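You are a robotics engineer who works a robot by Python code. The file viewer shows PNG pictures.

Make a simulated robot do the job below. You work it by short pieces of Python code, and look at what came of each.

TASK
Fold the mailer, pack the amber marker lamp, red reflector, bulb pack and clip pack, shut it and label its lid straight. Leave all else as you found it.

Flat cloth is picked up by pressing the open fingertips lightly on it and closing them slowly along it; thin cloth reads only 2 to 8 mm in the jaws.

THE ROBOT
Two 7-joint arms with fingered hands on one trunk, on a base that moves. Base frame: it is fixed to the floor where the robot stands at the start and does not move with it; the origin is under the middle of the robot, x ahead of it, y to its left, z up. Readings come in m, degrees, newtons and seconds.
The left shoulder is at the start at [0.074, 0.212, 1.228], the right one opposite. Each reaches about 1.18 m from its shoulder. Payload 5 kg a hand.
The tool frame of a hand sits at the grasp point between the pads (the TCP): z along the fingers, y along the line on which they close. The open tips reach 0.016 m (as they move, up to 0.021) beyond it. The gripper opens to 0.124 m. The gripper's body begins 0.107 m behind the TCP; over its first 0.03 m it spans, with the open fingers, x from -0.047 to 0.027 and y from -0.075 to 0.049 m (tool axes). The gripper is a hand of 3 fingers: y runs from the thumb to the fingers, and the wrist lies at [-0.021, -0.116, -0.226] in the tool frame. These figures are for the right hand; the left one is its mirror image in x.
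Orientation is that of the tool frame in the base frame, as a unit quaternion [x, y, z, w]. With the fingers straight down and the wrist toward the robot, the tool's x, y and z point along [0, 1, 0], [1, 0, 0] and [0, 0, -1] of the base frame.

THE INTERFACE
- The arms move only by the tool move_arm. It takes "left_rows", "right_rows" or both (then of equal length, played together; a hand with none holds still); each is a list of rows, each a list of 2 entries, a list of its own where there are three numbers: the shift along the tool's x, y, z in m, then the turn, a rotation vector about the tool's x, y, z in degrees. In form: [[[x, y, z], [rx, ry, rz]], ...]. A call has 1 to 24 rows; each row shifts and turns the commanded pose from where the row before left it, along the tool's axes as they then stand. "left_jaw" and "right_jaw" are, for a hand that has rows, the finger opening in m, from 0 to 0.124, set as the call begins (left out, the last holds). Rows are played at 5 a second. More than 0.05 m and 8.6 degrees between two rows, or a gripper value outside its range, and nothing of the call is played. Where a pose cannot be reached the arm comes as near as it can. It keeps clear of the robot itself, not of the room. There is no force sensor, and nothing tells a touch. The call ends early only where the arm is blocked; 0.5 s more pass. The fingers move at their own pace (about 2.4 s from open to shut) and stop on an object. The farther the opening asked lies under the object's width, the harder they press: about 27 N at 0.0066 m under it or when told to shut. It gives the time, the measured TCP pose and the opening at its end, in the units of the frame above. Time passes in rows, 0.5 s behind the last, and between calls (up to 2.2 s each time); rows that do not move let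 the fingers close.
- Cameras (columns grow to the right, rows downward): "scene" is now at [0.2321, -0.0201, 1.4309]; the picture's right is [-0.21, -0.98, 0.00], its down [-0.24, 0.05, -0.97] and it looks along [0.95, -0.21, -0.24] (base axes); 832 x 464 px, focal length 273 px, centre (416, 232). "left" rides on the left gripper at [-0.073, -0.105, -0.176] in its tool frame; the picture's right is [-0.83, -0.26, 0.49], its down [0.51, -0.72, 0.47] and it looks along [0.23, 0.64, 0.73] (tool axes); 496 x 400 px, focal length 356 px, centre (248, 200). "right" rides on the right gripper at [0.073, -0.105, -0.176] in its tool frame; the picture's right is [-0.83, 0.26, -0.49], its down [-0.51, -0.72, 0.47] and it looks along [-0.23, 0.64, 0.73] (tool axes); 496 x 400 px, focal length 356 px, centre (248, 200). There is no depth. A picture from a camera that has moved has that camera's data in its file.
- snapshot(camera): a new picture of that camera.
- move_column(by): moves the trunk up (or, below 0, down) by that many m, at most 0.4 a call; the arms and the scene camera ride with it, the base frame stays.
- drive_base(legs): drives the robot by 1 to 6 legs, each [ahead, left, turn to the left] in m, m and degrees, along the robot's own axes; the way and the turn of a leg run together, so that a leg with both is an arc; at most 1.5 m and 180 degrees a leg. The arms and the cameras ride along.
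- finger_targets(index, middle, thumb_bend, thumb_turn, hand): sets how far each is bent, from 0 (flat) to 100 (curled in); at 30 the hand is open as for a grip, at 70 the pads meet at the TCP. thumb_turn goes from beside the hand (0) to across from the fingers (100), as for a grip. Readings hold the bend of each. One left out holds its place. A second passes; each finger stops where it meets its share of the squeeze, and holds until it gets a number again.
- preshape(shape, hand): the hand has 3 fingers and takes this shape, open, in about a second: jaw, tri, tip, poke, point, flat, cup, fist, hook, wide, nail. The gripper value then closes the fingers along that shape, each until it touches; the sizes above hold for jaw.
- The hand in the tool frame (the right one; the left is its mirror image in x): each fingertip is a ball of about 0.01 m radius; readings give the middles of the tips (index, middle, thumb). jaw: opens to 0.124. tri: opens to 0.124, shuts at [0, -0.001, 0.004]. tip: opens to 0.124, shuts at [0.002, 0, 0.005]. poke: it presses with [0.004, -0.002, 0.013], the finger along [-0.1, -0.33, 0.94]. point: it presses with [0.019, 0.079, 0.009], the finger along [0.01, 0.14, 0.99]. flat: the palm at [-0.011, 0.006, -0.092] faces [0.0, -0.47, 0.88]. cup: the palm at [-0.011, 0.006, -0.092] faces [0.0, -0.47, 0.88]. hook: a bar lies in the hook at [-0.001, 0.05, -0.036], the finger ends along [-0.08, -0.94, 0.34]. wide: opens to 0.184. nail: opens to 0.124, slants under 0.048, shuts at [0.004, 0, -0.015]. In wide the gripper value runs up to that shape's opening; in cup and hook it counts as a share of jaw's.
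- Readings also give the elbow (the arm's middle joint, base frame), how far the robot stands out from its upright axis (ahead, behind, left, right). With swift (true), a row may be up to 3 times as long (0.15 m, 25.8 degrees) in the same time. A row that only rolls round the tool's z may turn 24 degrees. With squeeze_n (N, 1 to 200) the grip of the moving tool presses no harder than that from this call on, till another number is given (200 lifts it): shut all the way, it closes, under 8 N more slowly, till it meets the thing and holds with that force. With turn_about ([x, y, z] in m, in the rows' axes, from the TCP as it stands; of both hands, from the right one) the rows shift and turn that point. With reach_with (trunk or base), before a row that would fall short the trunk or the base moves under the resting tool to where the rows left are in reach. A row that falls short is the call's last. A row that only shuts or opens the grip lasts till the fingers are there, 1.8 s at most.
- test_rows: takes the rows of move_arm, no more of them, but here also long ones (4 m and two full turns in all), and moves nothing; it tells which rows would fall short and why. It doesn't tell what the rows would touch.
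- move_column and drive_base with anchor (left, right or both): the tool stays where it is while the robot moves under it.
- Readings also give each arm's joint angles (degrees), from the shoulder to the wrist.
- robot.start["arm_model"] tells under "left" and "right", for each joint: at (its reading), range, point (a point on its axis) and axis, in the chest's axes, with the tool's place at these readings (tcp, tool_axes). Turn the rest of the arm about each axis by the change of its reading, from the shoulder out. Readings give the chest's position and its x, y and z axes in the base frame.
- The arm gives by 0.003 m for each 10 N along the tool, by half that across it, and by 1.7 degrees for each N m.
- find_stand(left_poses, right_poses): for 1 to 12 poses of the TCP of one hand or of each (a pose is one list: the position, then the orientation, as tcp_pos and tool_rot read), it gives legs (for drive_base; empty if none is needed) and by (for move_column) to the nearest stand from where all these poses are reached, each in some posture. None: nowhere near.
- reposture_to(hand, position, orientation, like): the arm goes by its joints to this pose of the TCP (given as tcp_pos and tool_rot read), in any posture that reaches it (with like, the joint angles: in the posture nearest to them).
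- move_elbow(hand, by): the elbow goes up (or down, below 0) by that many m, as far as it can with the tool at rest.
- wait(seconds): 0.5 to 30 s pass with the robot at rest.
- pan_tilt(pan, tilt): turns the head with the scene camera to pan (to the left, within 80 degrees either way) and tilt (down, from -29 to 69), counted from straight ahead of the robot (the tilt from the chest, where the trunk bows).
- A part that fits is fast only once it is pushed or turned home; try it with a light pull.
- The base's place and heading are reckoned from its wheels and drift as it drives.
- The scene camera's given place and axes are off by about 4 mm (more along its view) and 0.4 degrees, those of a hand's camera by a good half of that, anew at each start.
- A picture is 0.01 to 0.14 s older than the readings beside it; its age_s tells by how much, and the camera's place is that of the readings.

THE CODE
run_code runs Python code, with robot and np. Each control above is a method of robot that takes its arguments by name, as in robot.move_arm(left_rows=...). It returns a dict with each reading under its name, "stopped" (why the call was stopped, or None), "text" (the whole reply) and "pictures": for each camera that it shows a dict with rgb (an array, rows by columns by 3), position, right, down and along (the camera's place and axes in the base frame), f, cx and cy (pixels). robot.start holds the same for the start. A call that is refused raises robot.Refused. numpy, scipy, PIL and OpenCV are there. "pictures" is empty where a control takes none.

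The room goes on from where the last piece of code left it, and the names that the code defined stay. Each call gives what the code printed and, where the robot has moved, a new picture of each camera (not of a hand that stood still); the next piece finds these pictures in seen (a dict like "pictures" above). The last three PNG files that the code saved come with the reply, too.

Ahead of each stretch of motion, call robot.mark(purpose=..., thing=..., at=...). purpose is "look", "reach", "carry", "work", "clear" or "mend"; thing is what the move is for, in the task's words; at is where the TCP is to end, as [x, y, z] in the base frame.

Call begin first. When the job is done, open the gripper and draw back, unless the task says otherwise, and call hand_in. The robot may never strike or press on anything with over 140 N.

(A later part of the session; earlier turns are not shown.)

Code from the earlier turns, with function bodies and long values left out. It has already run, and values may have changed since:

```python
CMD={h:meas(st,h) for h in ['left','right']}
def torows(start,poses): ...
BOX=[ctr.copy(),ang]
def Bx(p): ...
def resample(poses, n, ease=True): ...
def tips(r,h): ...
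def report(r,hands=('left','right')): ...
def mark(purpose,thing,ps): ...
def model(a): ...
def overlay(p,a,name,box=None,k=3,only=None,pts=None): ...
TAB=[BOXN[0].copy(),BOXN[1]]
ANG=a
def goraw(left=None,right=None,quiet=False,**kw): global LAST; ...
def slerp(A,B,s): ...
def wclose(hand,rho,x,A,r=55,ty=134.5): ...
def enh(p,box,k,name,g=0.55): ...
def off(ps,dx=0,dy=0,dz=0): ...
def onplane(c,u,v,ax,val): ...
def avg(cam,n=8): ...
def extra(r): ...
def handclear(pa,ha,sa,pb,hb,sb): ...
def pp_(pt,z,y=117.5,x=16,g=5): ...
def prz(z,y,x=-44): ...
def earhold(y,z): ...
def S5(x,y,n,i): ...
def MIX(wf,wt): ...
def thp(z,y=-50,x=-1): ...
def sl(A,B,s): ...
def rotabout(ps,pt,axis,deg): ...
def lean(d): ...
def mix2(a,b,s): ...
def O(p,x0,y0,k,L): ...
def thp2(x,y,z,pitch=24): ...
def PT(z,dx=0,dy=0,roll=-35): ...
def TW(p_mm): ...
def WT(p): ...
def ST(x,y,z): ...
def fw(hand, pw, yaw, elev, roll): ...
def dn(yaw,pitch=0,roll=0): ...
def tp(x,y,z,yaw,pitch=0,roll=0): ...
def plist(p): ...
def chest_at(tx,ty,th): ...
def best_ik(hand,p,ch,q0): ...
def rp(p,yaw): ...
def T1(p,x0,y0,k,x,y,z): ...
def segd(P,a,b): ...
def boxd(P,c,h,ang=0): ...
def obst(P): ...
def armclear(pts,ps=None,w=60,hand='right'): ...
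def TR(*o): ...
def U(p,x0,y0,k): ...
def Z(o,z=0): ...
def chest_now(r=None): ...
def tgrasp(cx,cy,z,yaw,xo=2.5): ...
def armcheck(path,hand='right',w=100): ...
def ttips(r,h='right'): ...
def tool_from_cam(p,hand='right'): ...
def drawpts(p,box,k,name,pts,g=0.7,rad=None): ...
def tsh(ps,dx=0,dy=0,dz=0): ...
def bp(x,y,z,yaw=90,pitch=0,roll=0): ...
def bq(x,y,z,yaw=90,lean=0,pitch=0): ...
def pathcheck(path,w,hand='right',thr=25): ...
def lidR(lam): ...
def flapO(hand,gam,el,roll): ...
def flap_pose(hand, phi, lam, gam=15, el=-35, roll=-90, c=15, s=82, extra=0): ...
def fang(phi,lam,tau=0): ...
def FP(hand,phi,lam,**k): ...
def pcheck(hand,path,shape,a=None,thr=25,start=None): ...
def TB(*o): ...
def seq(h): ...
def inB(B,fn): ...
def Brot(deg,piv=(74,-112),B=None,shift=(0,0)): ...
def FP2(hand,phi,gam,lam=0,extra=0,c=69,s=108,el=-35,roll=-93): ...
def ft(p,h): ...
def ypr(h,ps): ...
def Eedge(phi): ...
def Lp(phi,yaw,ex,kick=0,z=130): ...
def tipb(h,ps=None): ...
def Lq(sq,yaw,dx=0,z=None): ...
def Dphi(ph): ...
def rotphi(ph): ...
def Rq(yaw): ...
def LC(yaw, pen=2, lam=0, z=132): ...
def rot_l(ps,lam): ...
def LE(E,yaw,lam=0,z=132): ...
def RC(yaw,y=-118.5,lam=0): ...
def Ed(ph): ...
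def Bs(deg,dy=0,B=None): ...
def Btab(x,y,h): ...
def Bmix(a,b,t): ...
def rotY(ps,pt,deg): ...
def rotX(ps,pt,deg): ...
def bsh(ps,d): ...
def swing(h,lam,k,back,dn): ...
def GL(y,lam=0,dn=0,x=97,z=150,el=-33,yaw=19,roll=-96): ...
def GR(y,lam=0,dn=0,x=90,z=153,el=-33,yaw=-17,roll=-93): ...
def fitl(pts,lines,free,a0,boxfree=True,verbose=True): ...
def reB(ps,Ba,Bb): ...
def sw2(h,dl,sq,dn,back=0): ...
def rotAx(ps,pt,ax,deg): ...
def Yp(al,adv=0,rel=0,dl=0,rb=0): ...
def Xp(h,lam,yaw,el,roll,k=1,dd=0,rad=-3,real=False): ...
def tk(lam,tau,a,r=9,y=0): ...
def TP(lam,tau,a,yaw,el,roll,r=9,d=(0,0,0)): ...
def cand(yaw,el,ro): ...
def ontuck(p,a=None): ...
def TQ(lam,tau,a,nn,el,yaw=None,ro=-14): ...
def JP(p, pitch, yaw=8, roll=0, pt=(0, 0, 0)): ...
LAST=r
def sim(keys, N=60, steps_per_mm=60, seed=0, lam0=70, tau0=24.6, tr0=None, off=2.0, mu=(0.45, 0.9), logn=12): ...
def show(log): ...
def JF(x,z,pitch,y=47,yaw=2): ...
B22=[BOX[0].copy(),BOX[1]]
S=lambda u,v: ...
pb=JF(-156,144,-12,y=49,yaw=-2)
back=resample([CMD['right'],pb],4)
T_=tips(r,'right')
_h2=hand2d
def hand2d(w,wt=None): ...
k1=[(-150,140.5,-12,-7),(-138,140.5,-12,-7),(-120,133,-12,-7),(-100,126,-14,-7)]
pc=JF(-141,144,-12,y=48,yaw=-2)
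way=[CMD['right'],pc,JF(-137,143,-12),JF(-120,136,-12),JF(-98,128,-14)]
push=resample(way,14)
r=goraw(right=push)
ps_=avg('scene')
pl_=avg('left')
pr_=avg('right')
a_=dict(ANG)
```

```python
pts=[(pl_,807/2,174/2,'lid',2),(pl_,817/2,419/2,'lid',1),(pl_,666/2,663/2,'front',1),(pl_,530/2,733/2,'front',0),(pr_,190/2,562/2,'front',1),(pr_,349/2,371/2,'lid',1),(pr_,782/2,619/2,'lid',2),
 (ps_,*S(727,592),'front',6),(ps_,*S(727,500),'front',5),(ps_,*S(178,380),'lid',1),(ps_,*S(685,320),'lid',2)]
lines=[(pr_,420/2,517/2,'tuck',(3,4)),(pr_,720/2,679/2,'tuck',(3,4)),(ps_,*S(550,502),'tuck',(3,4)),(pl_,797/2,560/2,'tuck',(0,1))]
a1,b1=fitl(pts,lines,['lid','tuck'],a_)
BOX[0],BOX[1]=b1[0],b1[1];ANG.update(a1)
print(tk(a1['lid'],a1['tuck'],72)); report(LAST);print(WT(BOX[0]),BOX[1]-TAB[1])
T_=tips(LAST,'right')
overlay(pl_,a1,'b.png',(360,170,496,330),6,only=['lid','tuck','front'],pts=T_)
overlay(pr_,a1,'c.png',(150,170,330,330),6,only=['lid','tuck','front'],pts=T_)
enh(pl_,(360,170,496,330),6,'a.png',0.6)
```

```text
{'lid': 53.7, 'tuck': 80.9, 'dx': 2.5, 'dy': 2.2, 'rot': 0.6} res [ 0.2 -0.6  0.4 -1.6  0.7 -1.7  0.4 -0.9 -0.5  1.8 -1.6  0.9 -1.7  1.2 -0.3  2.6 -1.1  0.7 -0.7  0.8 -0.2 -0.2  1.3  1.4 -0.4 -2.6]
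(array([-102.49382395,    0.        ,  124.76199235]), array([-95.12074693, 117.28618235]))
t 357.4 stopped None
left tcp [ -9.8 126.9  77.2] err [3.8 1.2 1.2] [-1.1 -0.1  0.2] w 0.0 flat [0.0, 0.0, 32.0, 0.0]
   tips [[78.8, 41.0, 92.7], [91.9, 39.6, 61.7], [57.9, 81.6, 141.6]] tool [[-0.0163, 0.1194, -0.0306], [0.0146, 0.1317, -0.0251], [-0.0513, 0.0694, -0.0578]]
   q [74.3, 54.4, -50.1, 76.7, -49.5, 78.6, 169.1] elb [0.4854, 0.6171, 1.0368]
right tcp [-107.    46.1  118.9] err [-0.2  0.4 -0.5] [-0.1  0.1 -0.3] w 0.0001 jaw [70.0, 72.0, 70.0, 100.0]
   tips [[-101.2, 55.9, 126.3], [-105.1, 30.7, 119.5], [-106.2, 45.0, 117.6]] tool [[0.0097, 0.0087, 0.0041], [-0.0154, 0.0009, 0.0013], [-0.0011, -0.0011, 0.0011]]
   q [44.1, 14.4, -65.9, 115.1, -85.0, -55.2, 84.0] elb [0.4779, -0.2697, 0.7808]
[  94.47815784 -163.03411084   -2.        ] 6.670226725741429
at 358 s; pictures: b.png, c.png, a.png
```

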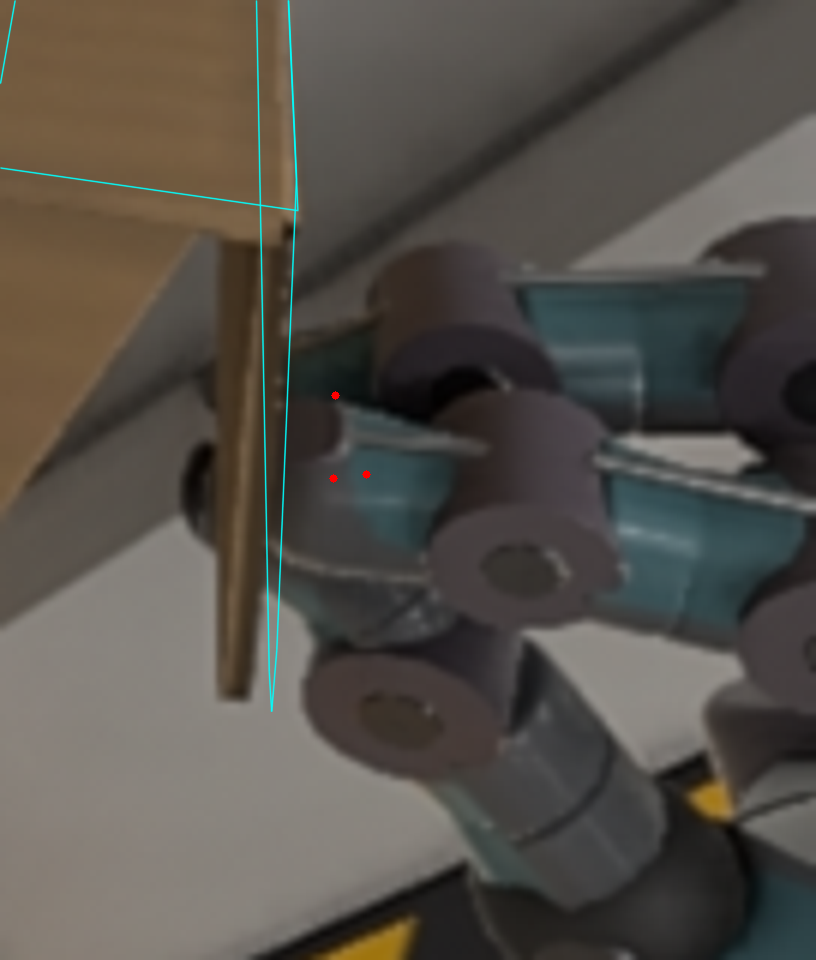

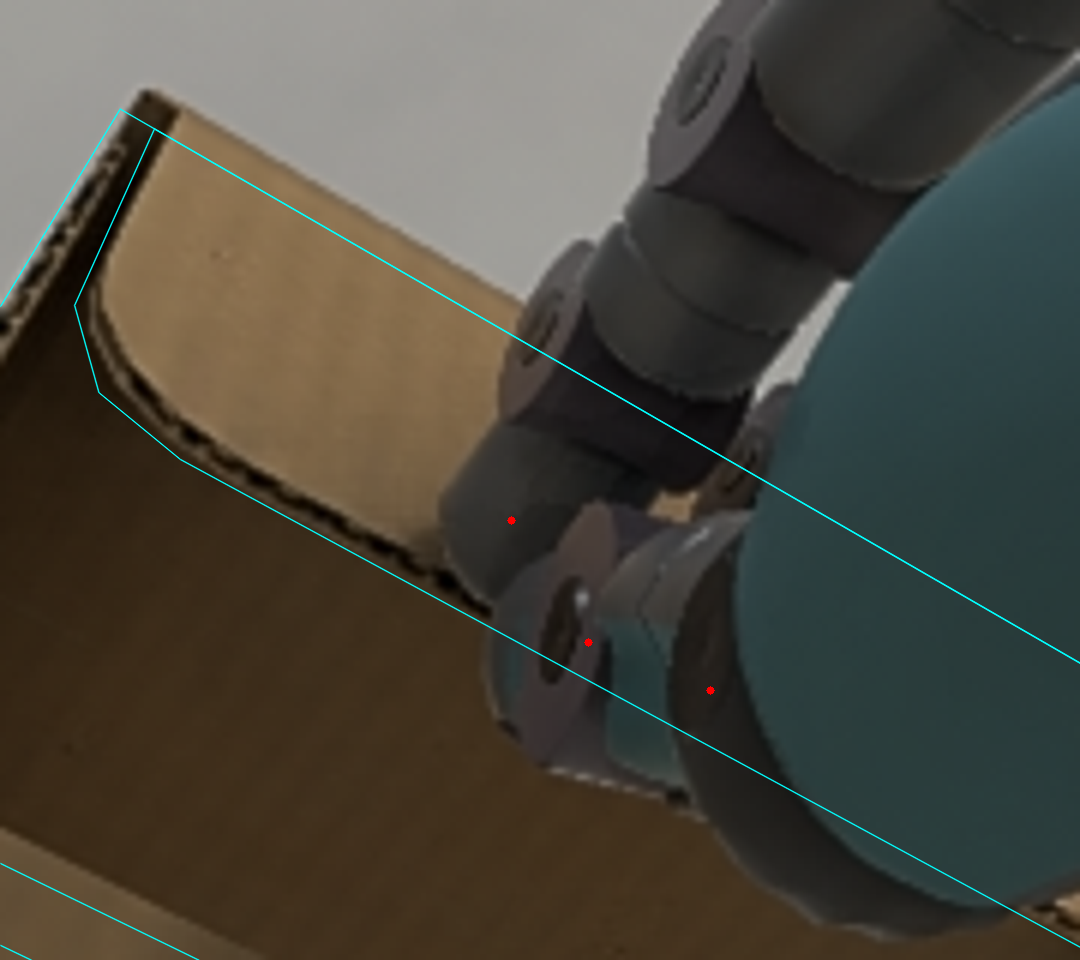

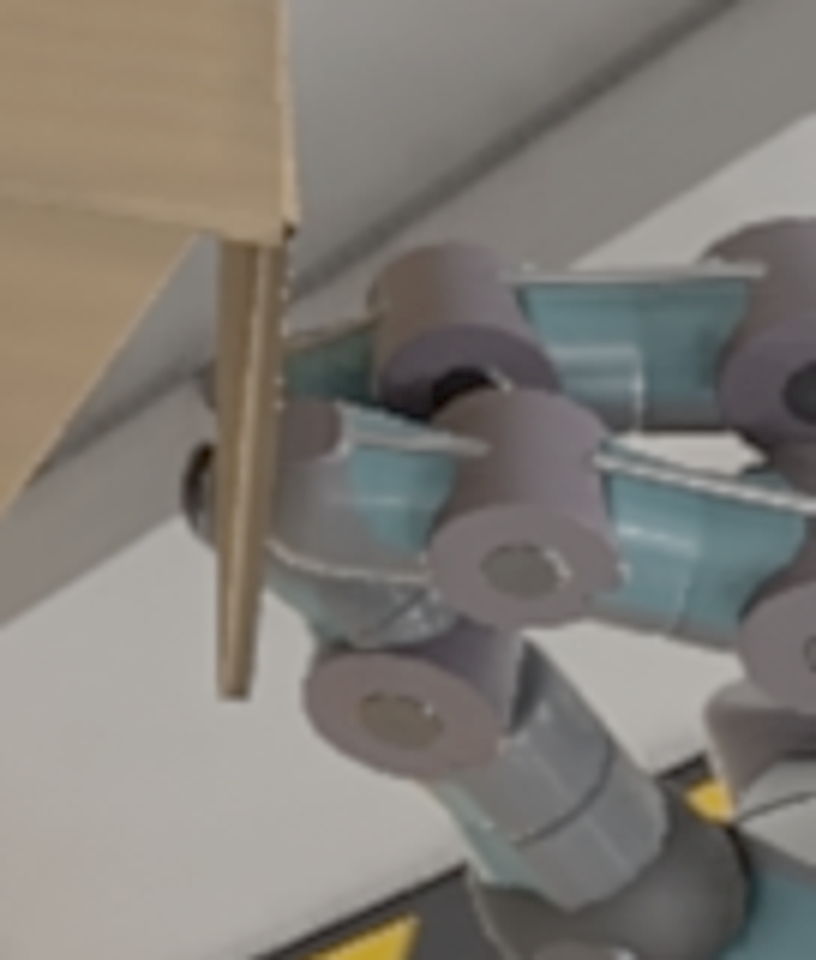

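```python
IB=(0.0097,0.0087,0.0041)
MB=(-0.016,0.045,0.0055)
def JI(x,z,pitch,yaw,y=56): return JP([x,y,z],pitch,yaw=yaw,pt=IB)
def JM(x,z,pitch,yaw,y): return JP([x,y,z],pitch,yaw=yaw,pt=MB)
cp=lambda ps,pt:(Bx(ps[0]+ps[1]@np.array(pt))*1000).round(1)
print(cp(CMD['right'],IB),ypr('right',CMD['right']))
pA=JI(-86,124.5,-14,-10)
print(cp(pA,IB),cp(pA,MB),cp(pA,(-0.0154,0.0009,0.0013)),cp(pA,(-0.0011,-0.0011,0.0011)))
for y_,name in ((31,'C'),):
    pC=JM(-66,135,-32,-4,y_);pD=JM(-70,100,-40,0,y_)
    for p in (pC,pD): print(cp(p,IB),cp(p,MB),cp(p,(-0.0011,-0.0011,0.0011)))
pth=resample([CMD['right'],pA],4)+resample([pA,pC,pD],8)
print(robot.test_rows(right_rows=torows(CMD['right'],pth))['text'])
print(armcheck(pth,'right',0))
```

```text
[-101.    55.5  126.8] [ 1.4 47.9  0. ]
[-86.   56.  124.5] [-80.5  28.9 159.4] [-94.9  32.1 117.6] [-93.1  46.3 115.7]
[-84.6  58.1 105. ] [-66.  31. 135.] [-93.1  47.8  98.2]
[-94.4  56.7  73.1] [-70.  31. 100.] [-103.    45.9   67.5]
every row is in reach
right fingertips at the last pose, as now bent (base frame): [[0.827, 0.257, 0.891], [0.827, 0.232, 0.886], [0.821, 0.245, 0.885]]
(7, [42.0, 9.0, -60.0, 120.0, -51.0, -63.0, 57.0], [-446.0, -538.0, -51.0], {})
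at 358 s; pictures: scene
```

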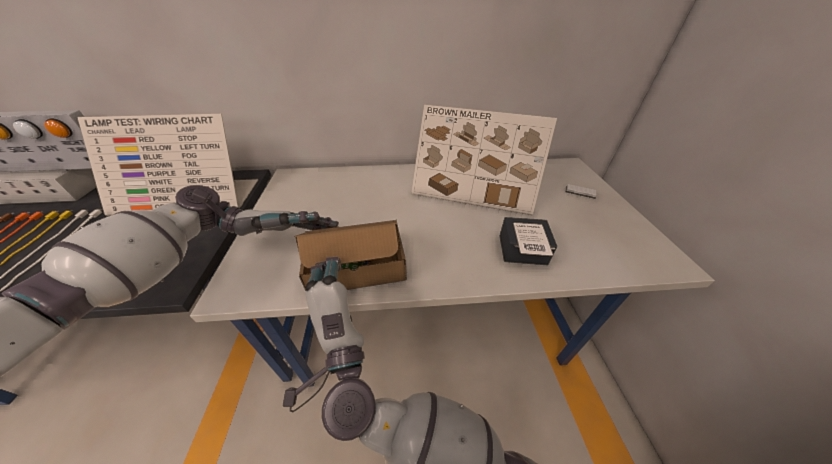

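```python
pA=JI(-82,124,-14,-8)
mark('work','mailer tuck flap',pA)
r=goraw(right=resample([CMD['right'],pA],5),quiet=True);report(r,['right'])
r=robot.finger_targets(middle=47,hand='right');LAST=r;report(r)
ps_=avg('scene');pl_=avg('left');pr_=avg('right')
a_=dict(ANG);a_.update(lid=51,tuck=98)
overlay(ps_,a_,'a.png',(260,160,460,340),5,only=['lid','tuck','front'])
overlay(pl_,a_,'b.png',(248,50,496,400),3,only=['lid','tuck','front'])
overlay(pr_,a_,'c.png',None,2,only=['lid','tuck','front'])
```

```text
t 359.4 stopped None
right tcp [-92.1  48.5 115.7] err [-2.8  1.3 -0.8] [-0.1  0.4  0.1] w 0.0001 jaw [70.0, 72.0, 70.0, 100.0]
   tips [[-84.8, 57.3, 123.2], [-91.2, 32.6, 116.2], [-90.7, 47.4, 113.6]] tool [[0.0097, 0.0087, 0.0041], [-0.0157, 0.0013, 0.0028], [-0.001, -0.0017, 0.002]]
   q [43.0, 8.4, -64.7, 110.1, -89.0, -61.2, 81.4] elb [0.4665, -0.2206, 0.77]
t 360.8 stopped None
left tcp [-10.7 126.4  75.3] err [ 2.9  0.7 -0.7] [-0.9 -0.1  0. ] w 0.119 flat [0.0, 0.0, 32.0, 0.0]
   tips [[77.0, 41.1, 89.9], [89.3, 39.7, 58.9], [57.1, 80.7, 139.4]] tool [[-0.0159, 0.1184, -0.0302], [0.0147, 0.1303, -0.0242], [-0.0513, 0.0694, -0.0578]]
   q [74.3, 54.3, -50.2, 76.7, -49.5, 78.7, 169.2] elb [0.4876, 0.6156, 1.0359]
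right tcp [-92.   48.6 115.9] err [-2.6  1.4 -0.6] [-0.1  0.4  0.1] w 0.0001 fingers [70.0, 54.0, 70.0, 100.0]
   tips [[-84.2, 56.4, 123.2], [-81.3, 31.3, 146.8], [-90.9, 45.9, 115.8]] tool [[0.0088, 0.0087, 0.0048], [-0.0156, 0.0331, 0.0051], [-0.0025, 0.0002, 0.0014]]
   q [43.0, 8.3, -64.7, 110.1, -89.0, -61.2, 81.4] elb [0.4665, -0.2206, 0.77]
at 361 s; pictures: scene, right, a.png, b.png, c.png
```

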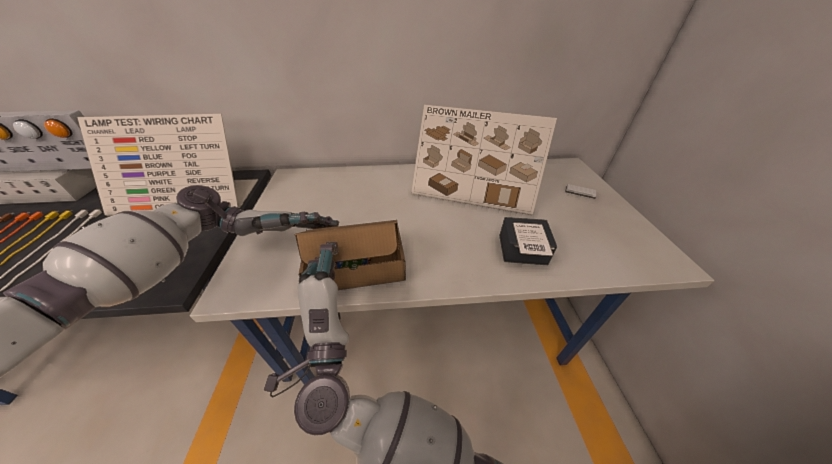

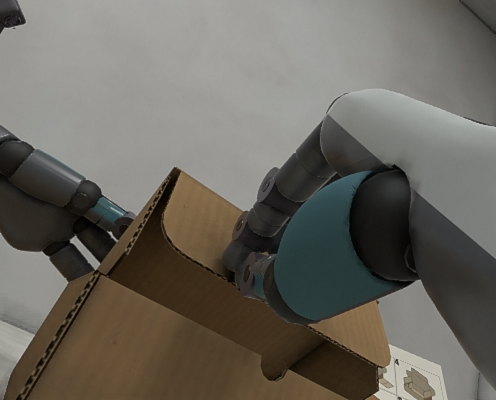

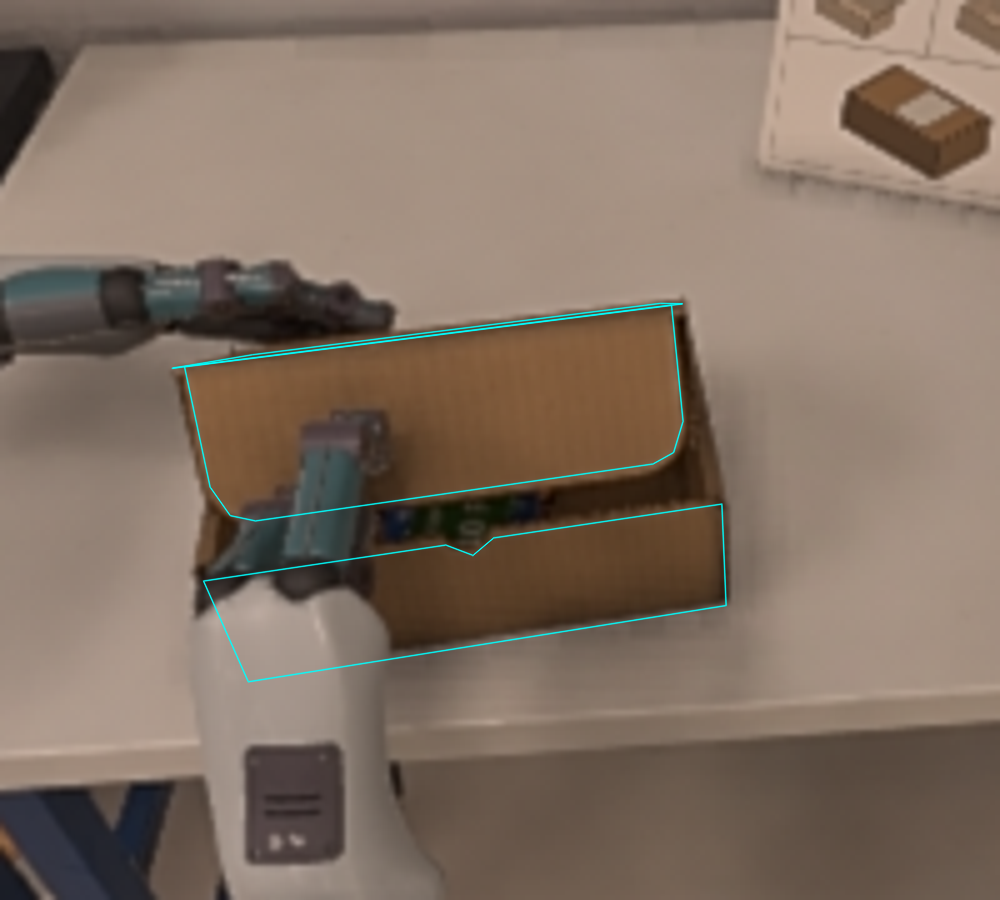

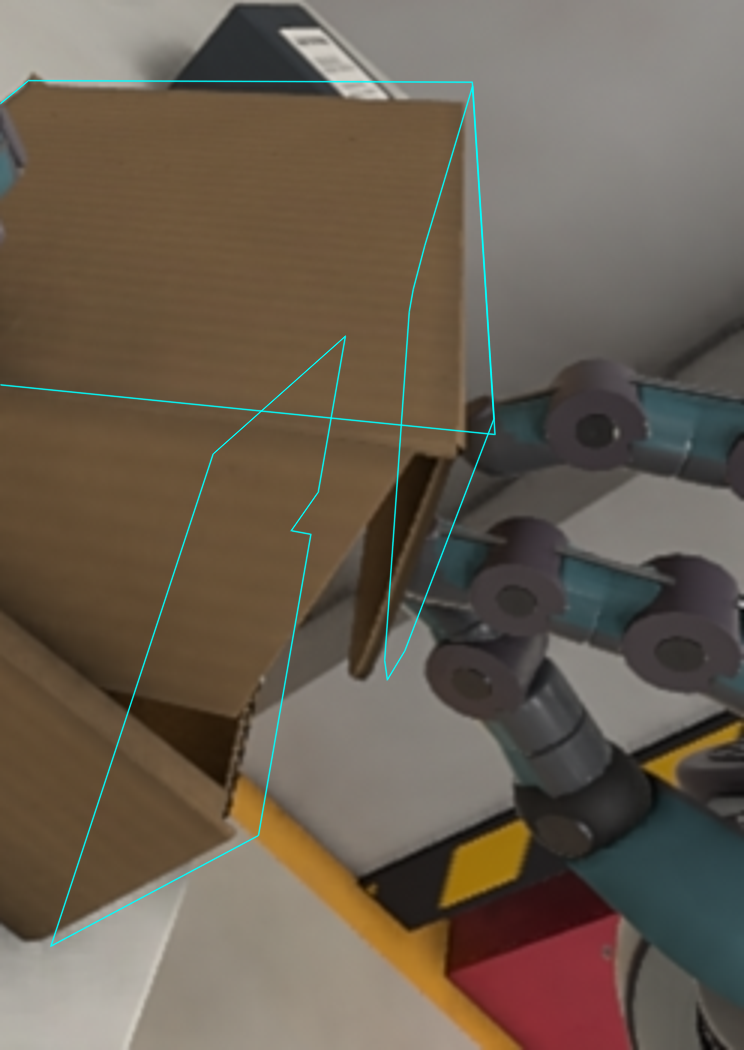

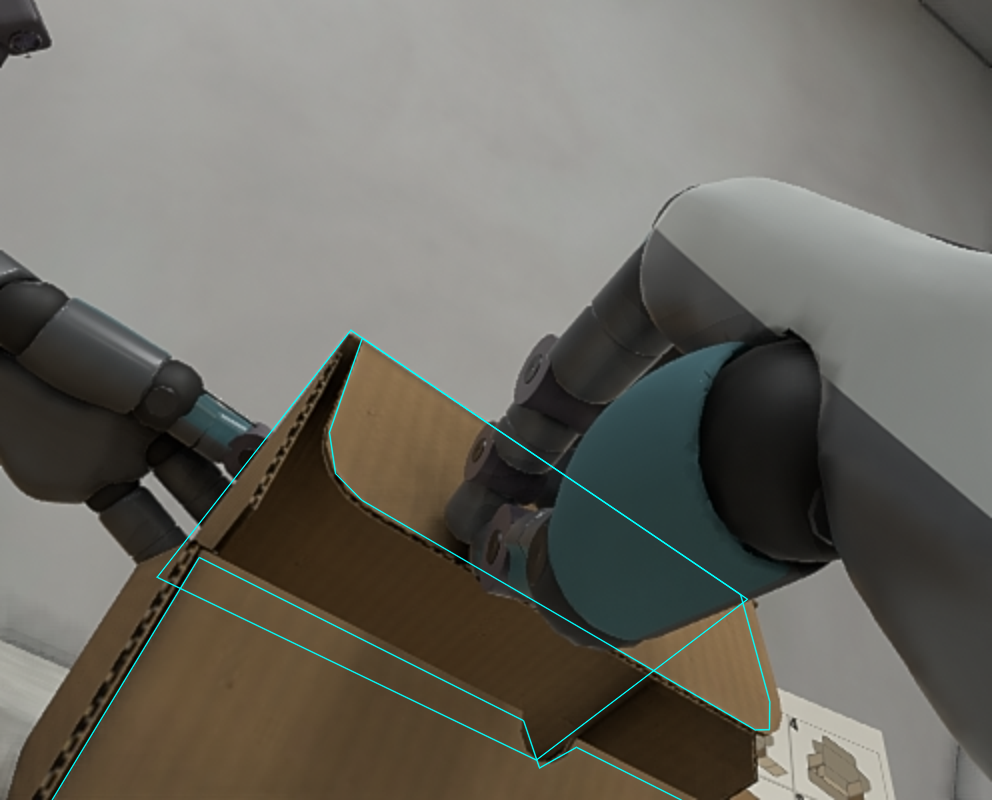

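```python
L3=lambda u,v:(248+u/3,50+v/3)
a_t=dict(a_);a_t['tilt']=3
print(model(a_t)['front'].round(1)[:2],model(a_t)['back'].round(1)[:2])
pts=[(pl_,*L3(466,102),'lid',2),(pl_,*L3(462,455),'lid',1),(pl_,*L3(235,832),'front',1),(pl_,*L3(30,940),'front',0),(pl_,*L3(33,75),'lid',3),(pr_,197/2,541/2,'front',1),(pr_,351/2,335/2,'lid',1),(pr_,757/2,602/2,'lid',2),
 (ps_,*S(727,590),'front',6),(ps_,*S(722,497),'front',5),(ps_,*S(176,375),'lid',1),(ps_,*S(684,313),'lid',2)]
lines=[(pr_,420/2,540/2,'tuck',(3,4)),(pr_,700/2,701/2,'tuck',(3,4)),(ps_,*S(550,487),'tuck',(3,4)),(pl_,*L3(372,640),'tuck',(0,1)),(pr_,450/2,675/2,'front',(1,2))]
a1,b1=fitl(pts,lines,['lid','tuck'],a_)
a1,b1=fitl(pts,lines,['lid','tuck','tilt'],a_)
Bk=[BOX[0].copy(),BOX[1]]
BOX[0],BOX[1]=b1[0],b1[1];ANG.update(a1)
print(model(a1)['tuck'].round(1)[[0,3]],model(a1)['front'].round(1)[:2])
s=robot.wait(seconds=0.5);LAST=s;report(s);T_=tips(s,'right')
overlay(ps_,a1,'a.png',(260,160,460,340),5,only=['lid','tuck','front'],pts=T_)
overlay(pl_,a1,'b.png',(248,50,496,400),3,only=['lid','tuck','front'],pts=T_)
overlay(pr_,a1,'c.png',None,2,only=['lid','tuck','front'],pts=T_)
```

```text
[[-77.1 119.    1.5]
 [-81.2 119.   79.4]] [[ 76.7 119.    9.5]
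 [ 72.5 119.   88.4]]
{'lid': 53.1, 'tuck': 95.3, 'dx': 3.1, 'dy': -0.6, 'rot': -0.9} res [-0.  -0.7  0.5 -1.3  0.5 -1.   0.5 -0.4 -0.8  0.2 -0.7  2.7 -1.4  0.9 -1.5  0.9 -0.6  2.6 -0.5  0.9 -0.2 -0.5 -0.2  0.   1.3  1.1 -0.1 -2.2  1.6]
{'lid': 53.2, 'tuck': 95.3, 'tilt': 1.0, 'dx': 5.3, 'dy': -0.5, 'rot': -1.0} res [ 0.5 -0.6  1.4 -1.1  0.3 -1.3 -0.2 -1.1 -0.3 -0.8 -0.7  2.4 -1.1  0.4 -1.1  0.7 -0.8  1.9 -0.6  0.6 -0.4 -0.4 -0.2  0.2  1.4  1.2 -0.1 -2.3  1.3]
[[-46.2 105.  169.8]
 [-82.7  88.  107.8]] [[-77.  119.    0.5]
 [-78.4 119.   78.5]]
t 361.3 stopped None
left tcp [-18.  127.   75.5] err [ 3.1  1.1 -0.5] [-0.9  0.1  0.1] w 0.119 flat [0.0, 0.0, 32.0, 0.0]
   tips [[71.1, 43.2, 90.5], [83.6, 42.0, 59.5], [50.3, 82.4, 139.9]] tool [[-0.0159, 0.1184, -0.0302], [0.0147, 0.1303, -0.0242], [-0.0513, 0.0694, -0.0578]]
   q [74.3, 54.3, -50.2, 76.7, -49.5, 78.7, 169.1] elb [0.4876, 0.6156, 1.0359]
right tcp [-98.2  47.6 115.8] err [-2.7  1.4 -0.7] [-0.1  0.4  0.1] w 0.0002 fingers [70.0, 47.0, 71.0, 100.0]
   tips [[-90.5, 55.5, 123.1], [-84.4, 30.8, 157.8], [-97.1, 44.9, 115.7]] tool [[0.0088, 0.0087, 0.0048], [-0.0149, 0.0446, 0.0051], [-0.0025, 0.0002, 0.0014]]
   q [43.0, 8.3, -64.7, 110.1, -89.0, -61.2, 81.4] elb [0.4665, -0.2206, 0.77]
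at 361 s; pictures: scene, a.png, b.png, c.png
```

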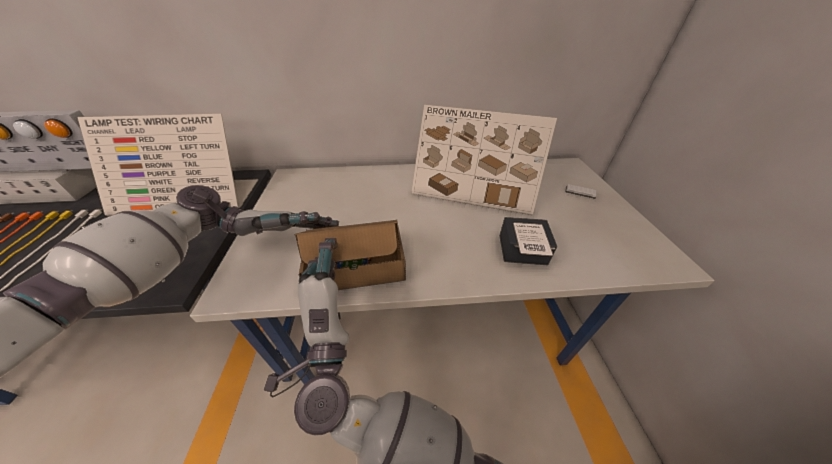

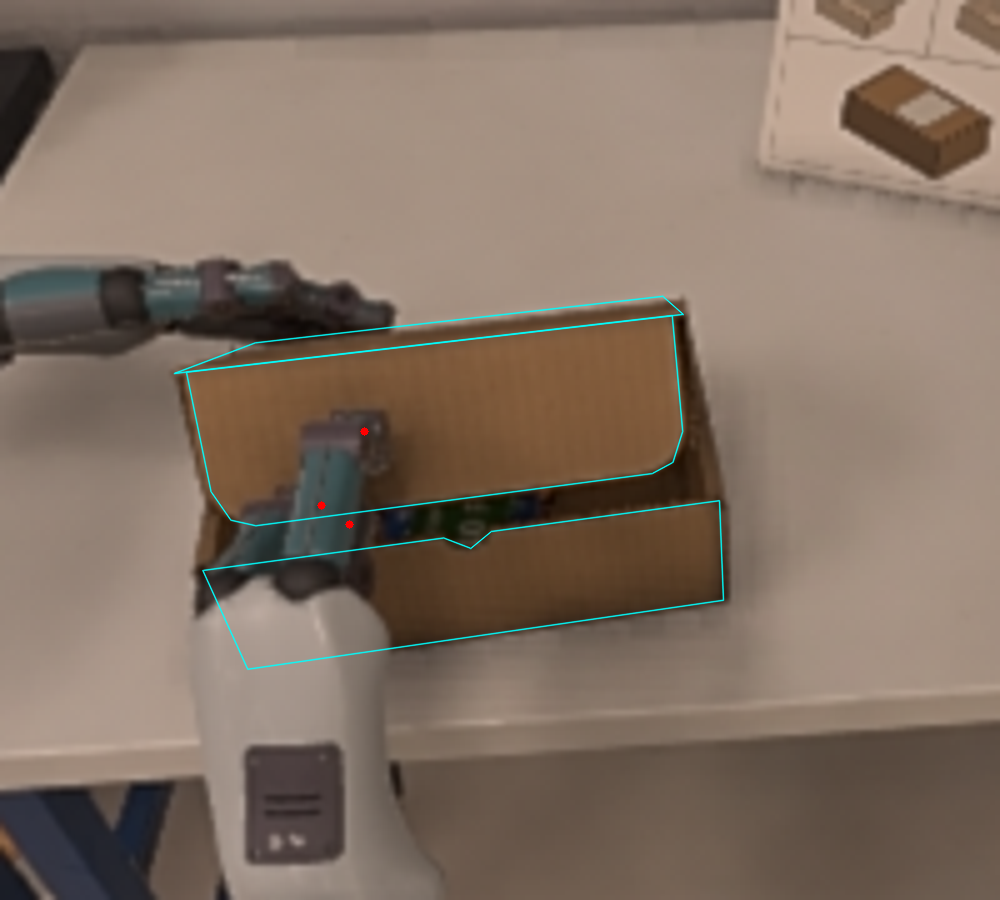

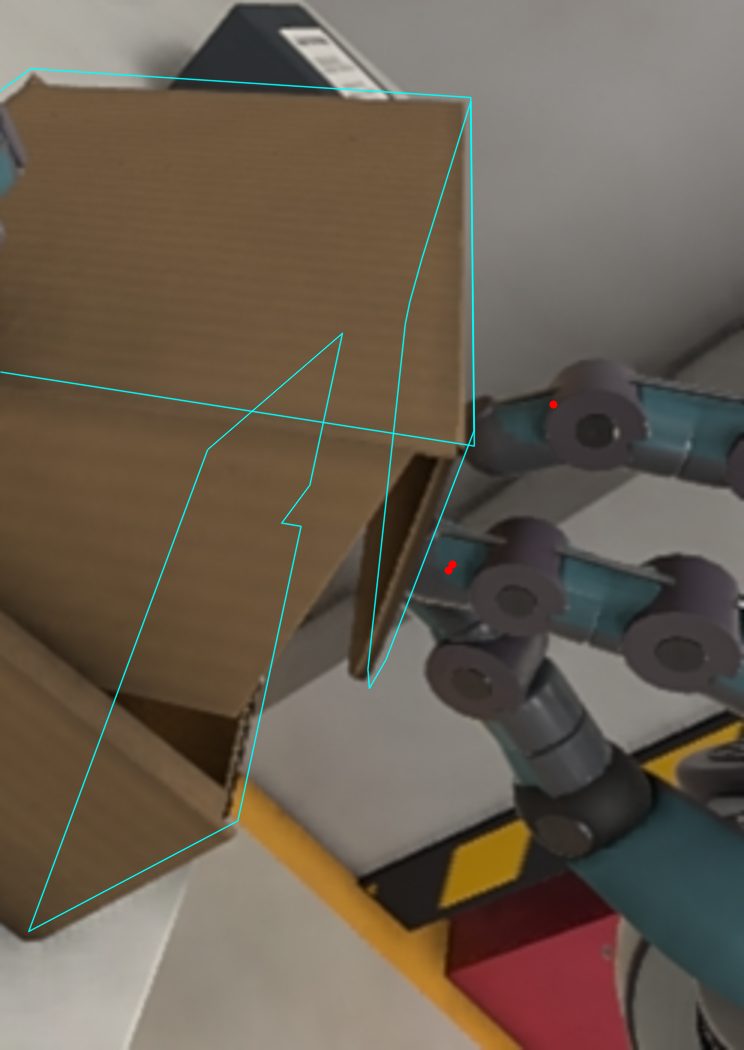

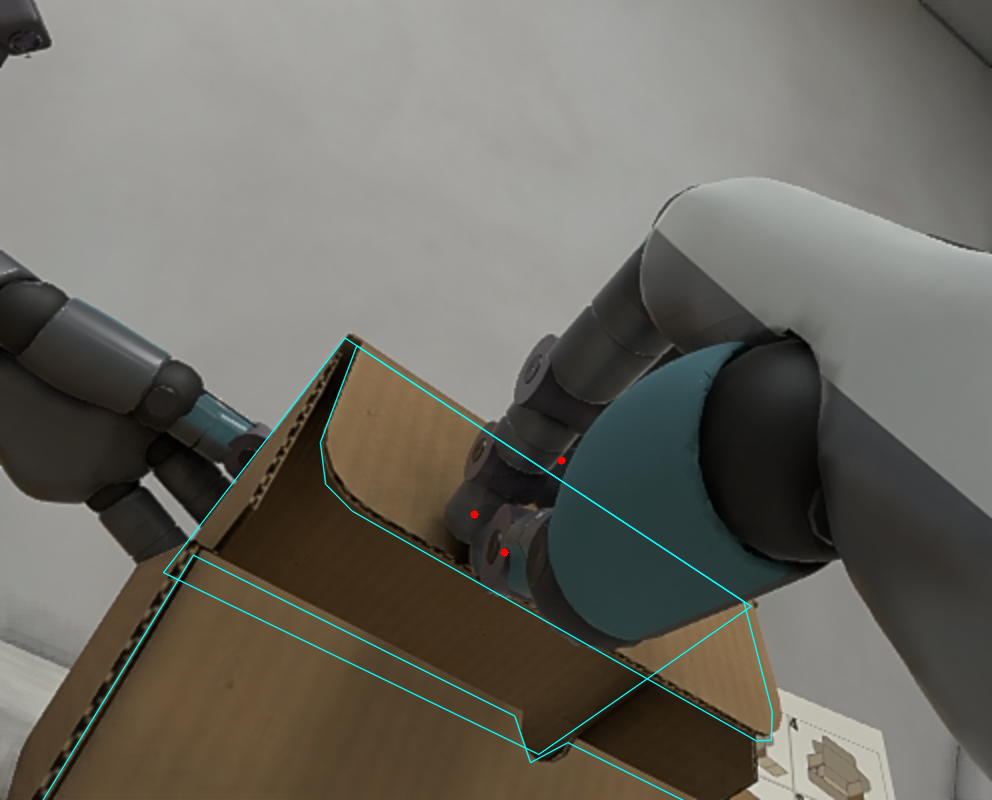

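```python
BOX[0],BOX[1]=Bk[0].copy(),Bk[1];ANG['tilt']=0
pC1=JI(-76,117,-25,-6);pC2=JM(-67,135,-38,-3,31)
for p in (CMD['right'],pC1,pC2): print(cp(p,IB),cp(p,MB))
mark('work','mailer tuck flap',pC2)
r=goraw(right=resample([CMD['right'],pC1,pC2],7))
ps_=avg('scene');pl_=avg('left');pr_=avg('right')
a_=dict(ANG);a_.update(lid=57.5,tuck=105)
overlay(ps_,a_,'a.png',(260,160,460,340),5,only=['lid','tuck','front'])
overlay(pl_,a_,'b.png',(248,50,496,400),3,only=['lid','tuck','front'])
overlay(pr_,a_,'c.png',None,2,only=['lid','tuck','front'])
```

```text
[-82.  56. 124.] [-75.5  29.1 158.9]
[-76.  56. 117.] [-62.2  28.7 149.3]
[-89.1  57.9 107.3] [-67.  31. 135.]
t 363.2 stopped None
left tcp [-11.3 127.   77. ] err [2.3 1.3 1. ] [-1.   0.   0.2] w 0.119 flat [0.0, 0.0, 32.0, 0.0]
   tips [[75.6, 41.5, 92.3], [90.9, 40.5, 60.2], [56.2, 81.5, 141.5]] tool [[-0.0164, 0.1182, -0.0296], [0.0163, 0.1316, -0.0253], [-0.0513, 0.0694, -0.0578]]
   q [74.2, 54.4, -50.1, 76.7, -49.5, 78.6, 169.1] elb [0.4856, 0.6181, 1.0376]
right tcp [-100.7   50.7  103.7] err [-2.5  2.1  0.8] [-0.4  0.1 -0.3] w 0.0 fingers [70.0, 46.0, 72.0, 100.0]
   tips [[-91.8, 59.0, 107.4], [-70.0, 33.7, 138.1], [-100.1, 47.5, 103.4]] tool [[0.0087, 0.0081, 0.0044], [-0.0157, 0.0464, 0.0039], [-0.0032, 0.0002, 0.0008]]
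   q [41.3, 5.8, -59.0, 120.7, -54.7, -64.0, 53.7] elb [0.4542, -0.2012, 0.7642]
at 365 s; pictures: scene, right, a.png, b.png, c.png
```

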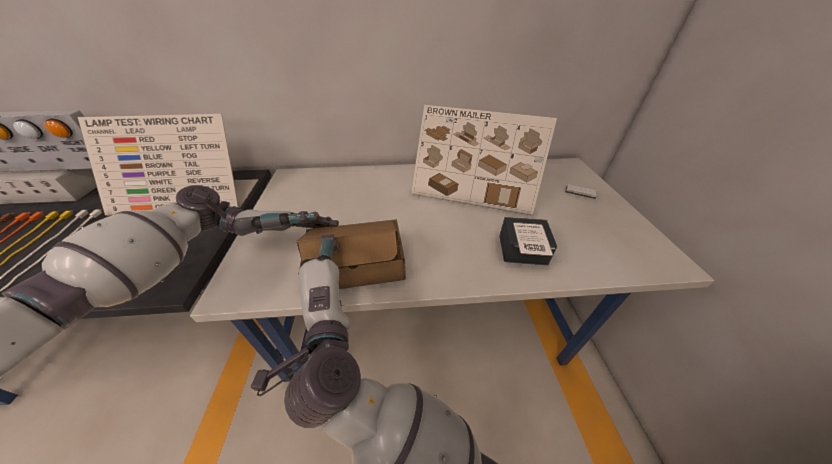

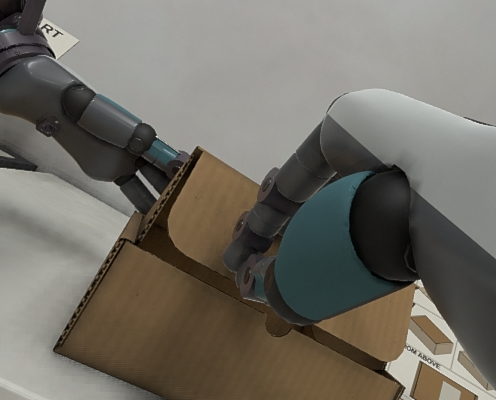

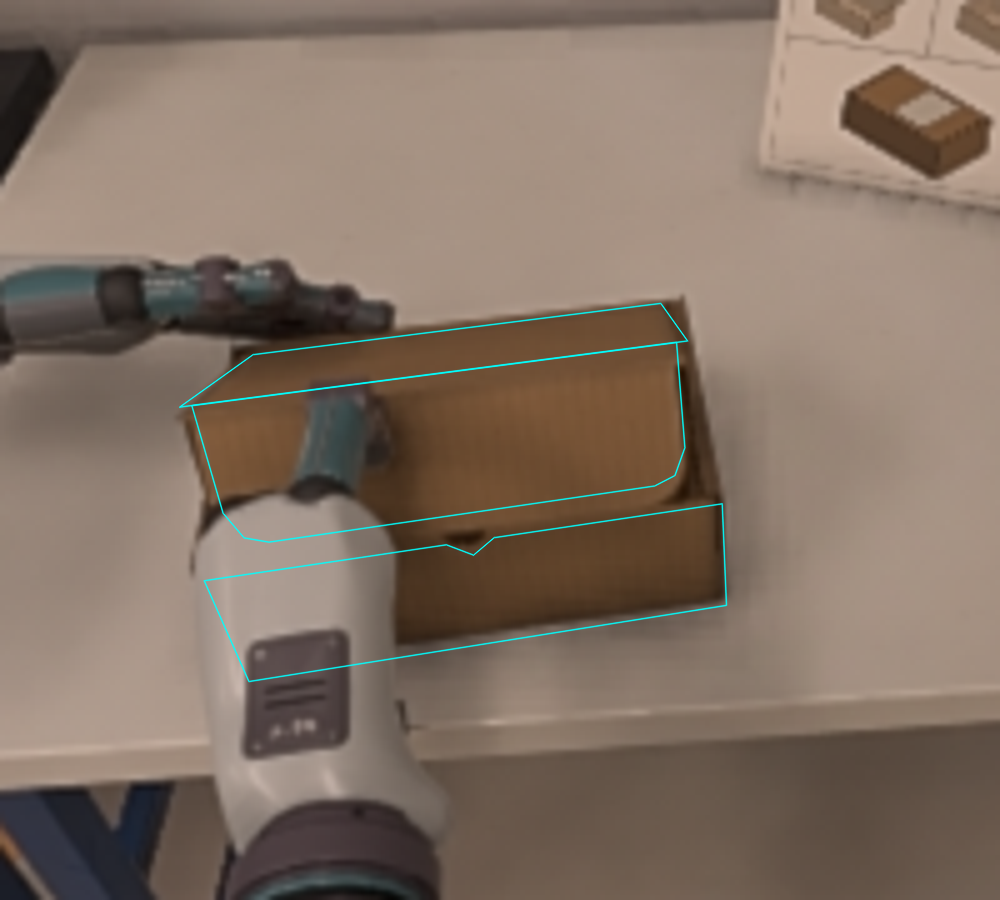

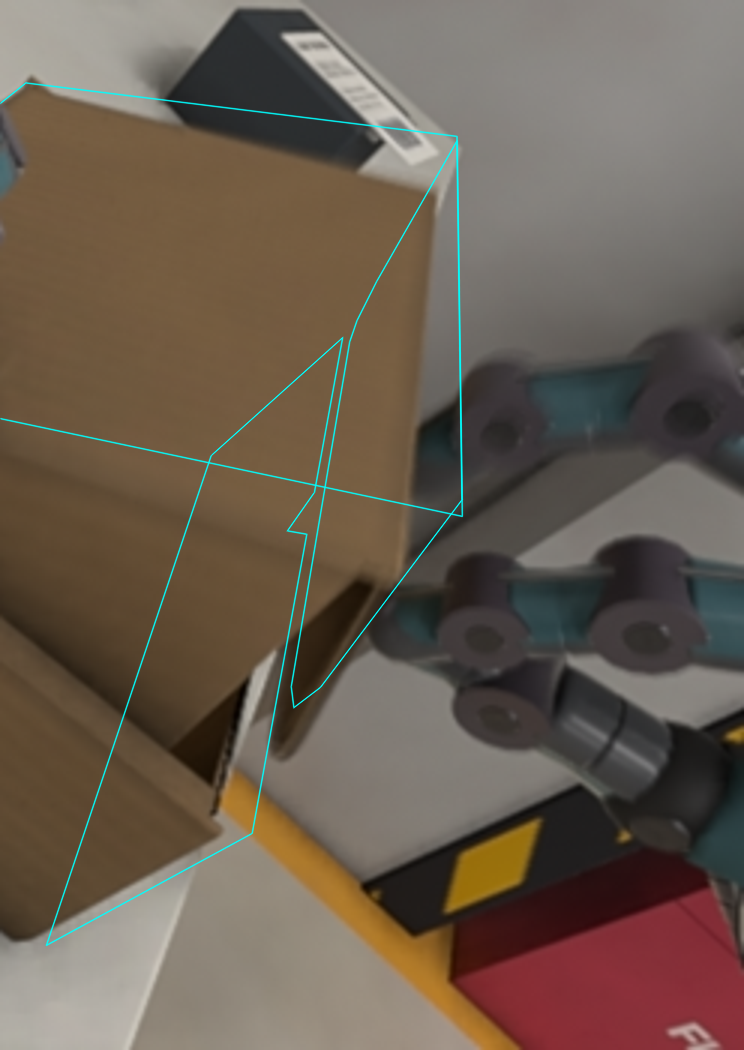

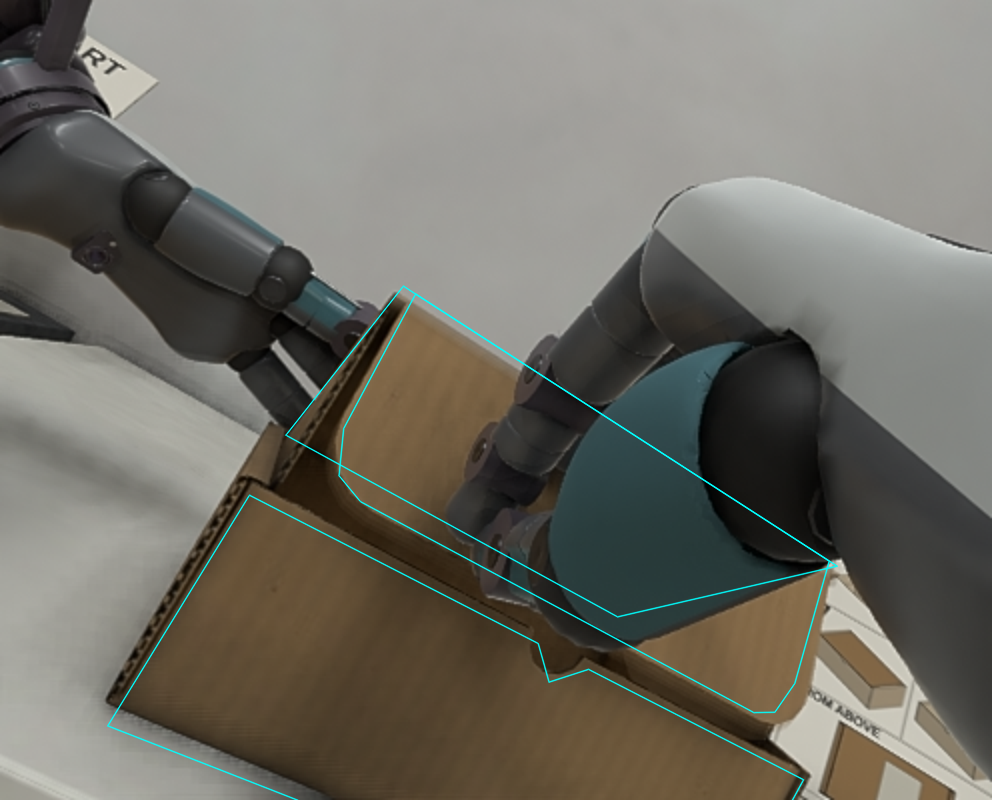

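```python
s=robot.wait(seconds=0.5);LAST=s;report(s);T_=tips(s,'right')
ps_=avg('scene',3);pl_=avg('left',3);pr_=avg('right',3)
overlay(ps_,a_,'a.png',(260,160,460,340),5,only=[],pts=T_)
overlay(pl_,a_,'b.png',(248,50,496,400),3,only=[],pts=T_)
overlay(pr_,a_,'c.png',None,2,only=[],pts=T_)
```

```text
t 365.3 stopped None
left tcp [-11.3 126.9  77.1] err [2.4 1.2 1.1] [-1.3  0.1  0.2] w 0.119 flat [1.0, 0.0, 32.0, 0.0]
   tips [[75.4, 42.1, 92.7], [89.5, 39.7, 62.0], [56.3, 81.7, 141.8]] tool [[-0.0164, 0.1175, -0.0293], [0.0142, 0.1312, -0.0241], [-0.0513, 0.0694, -0.0578]]
   q [74.1, 54.4, -50.0, 76.8, -49.4, 78.4, 168.9] elb [0.4856, 0.6181, 1.0376]
right tcp [-101.3   50.1  102.6] err [-3.1  1.4 -0.3] [-0.2  0.1 -0.3] w 0.0001 fingers [70.0, 52.0, 72.0, 100.0]
   tips [[-92.4, 58.4, 106.3], [-74.5, 35.3, 128.2], [-100.7, 46.9, 102.3]] tool [[0.0087, 0.0081, 0.0044], [-0.0136, 0.037, 0.0061], [-0.0032, 0.0002, 0.0008]]
   q [41.3, 5.8, -58.9, 120.8, -54.5, -64.0, 53.6] elb [0.4554, -0.2015, 0.7634]
at 365 s; pictures: scene, a.png, b.png, c.png
```

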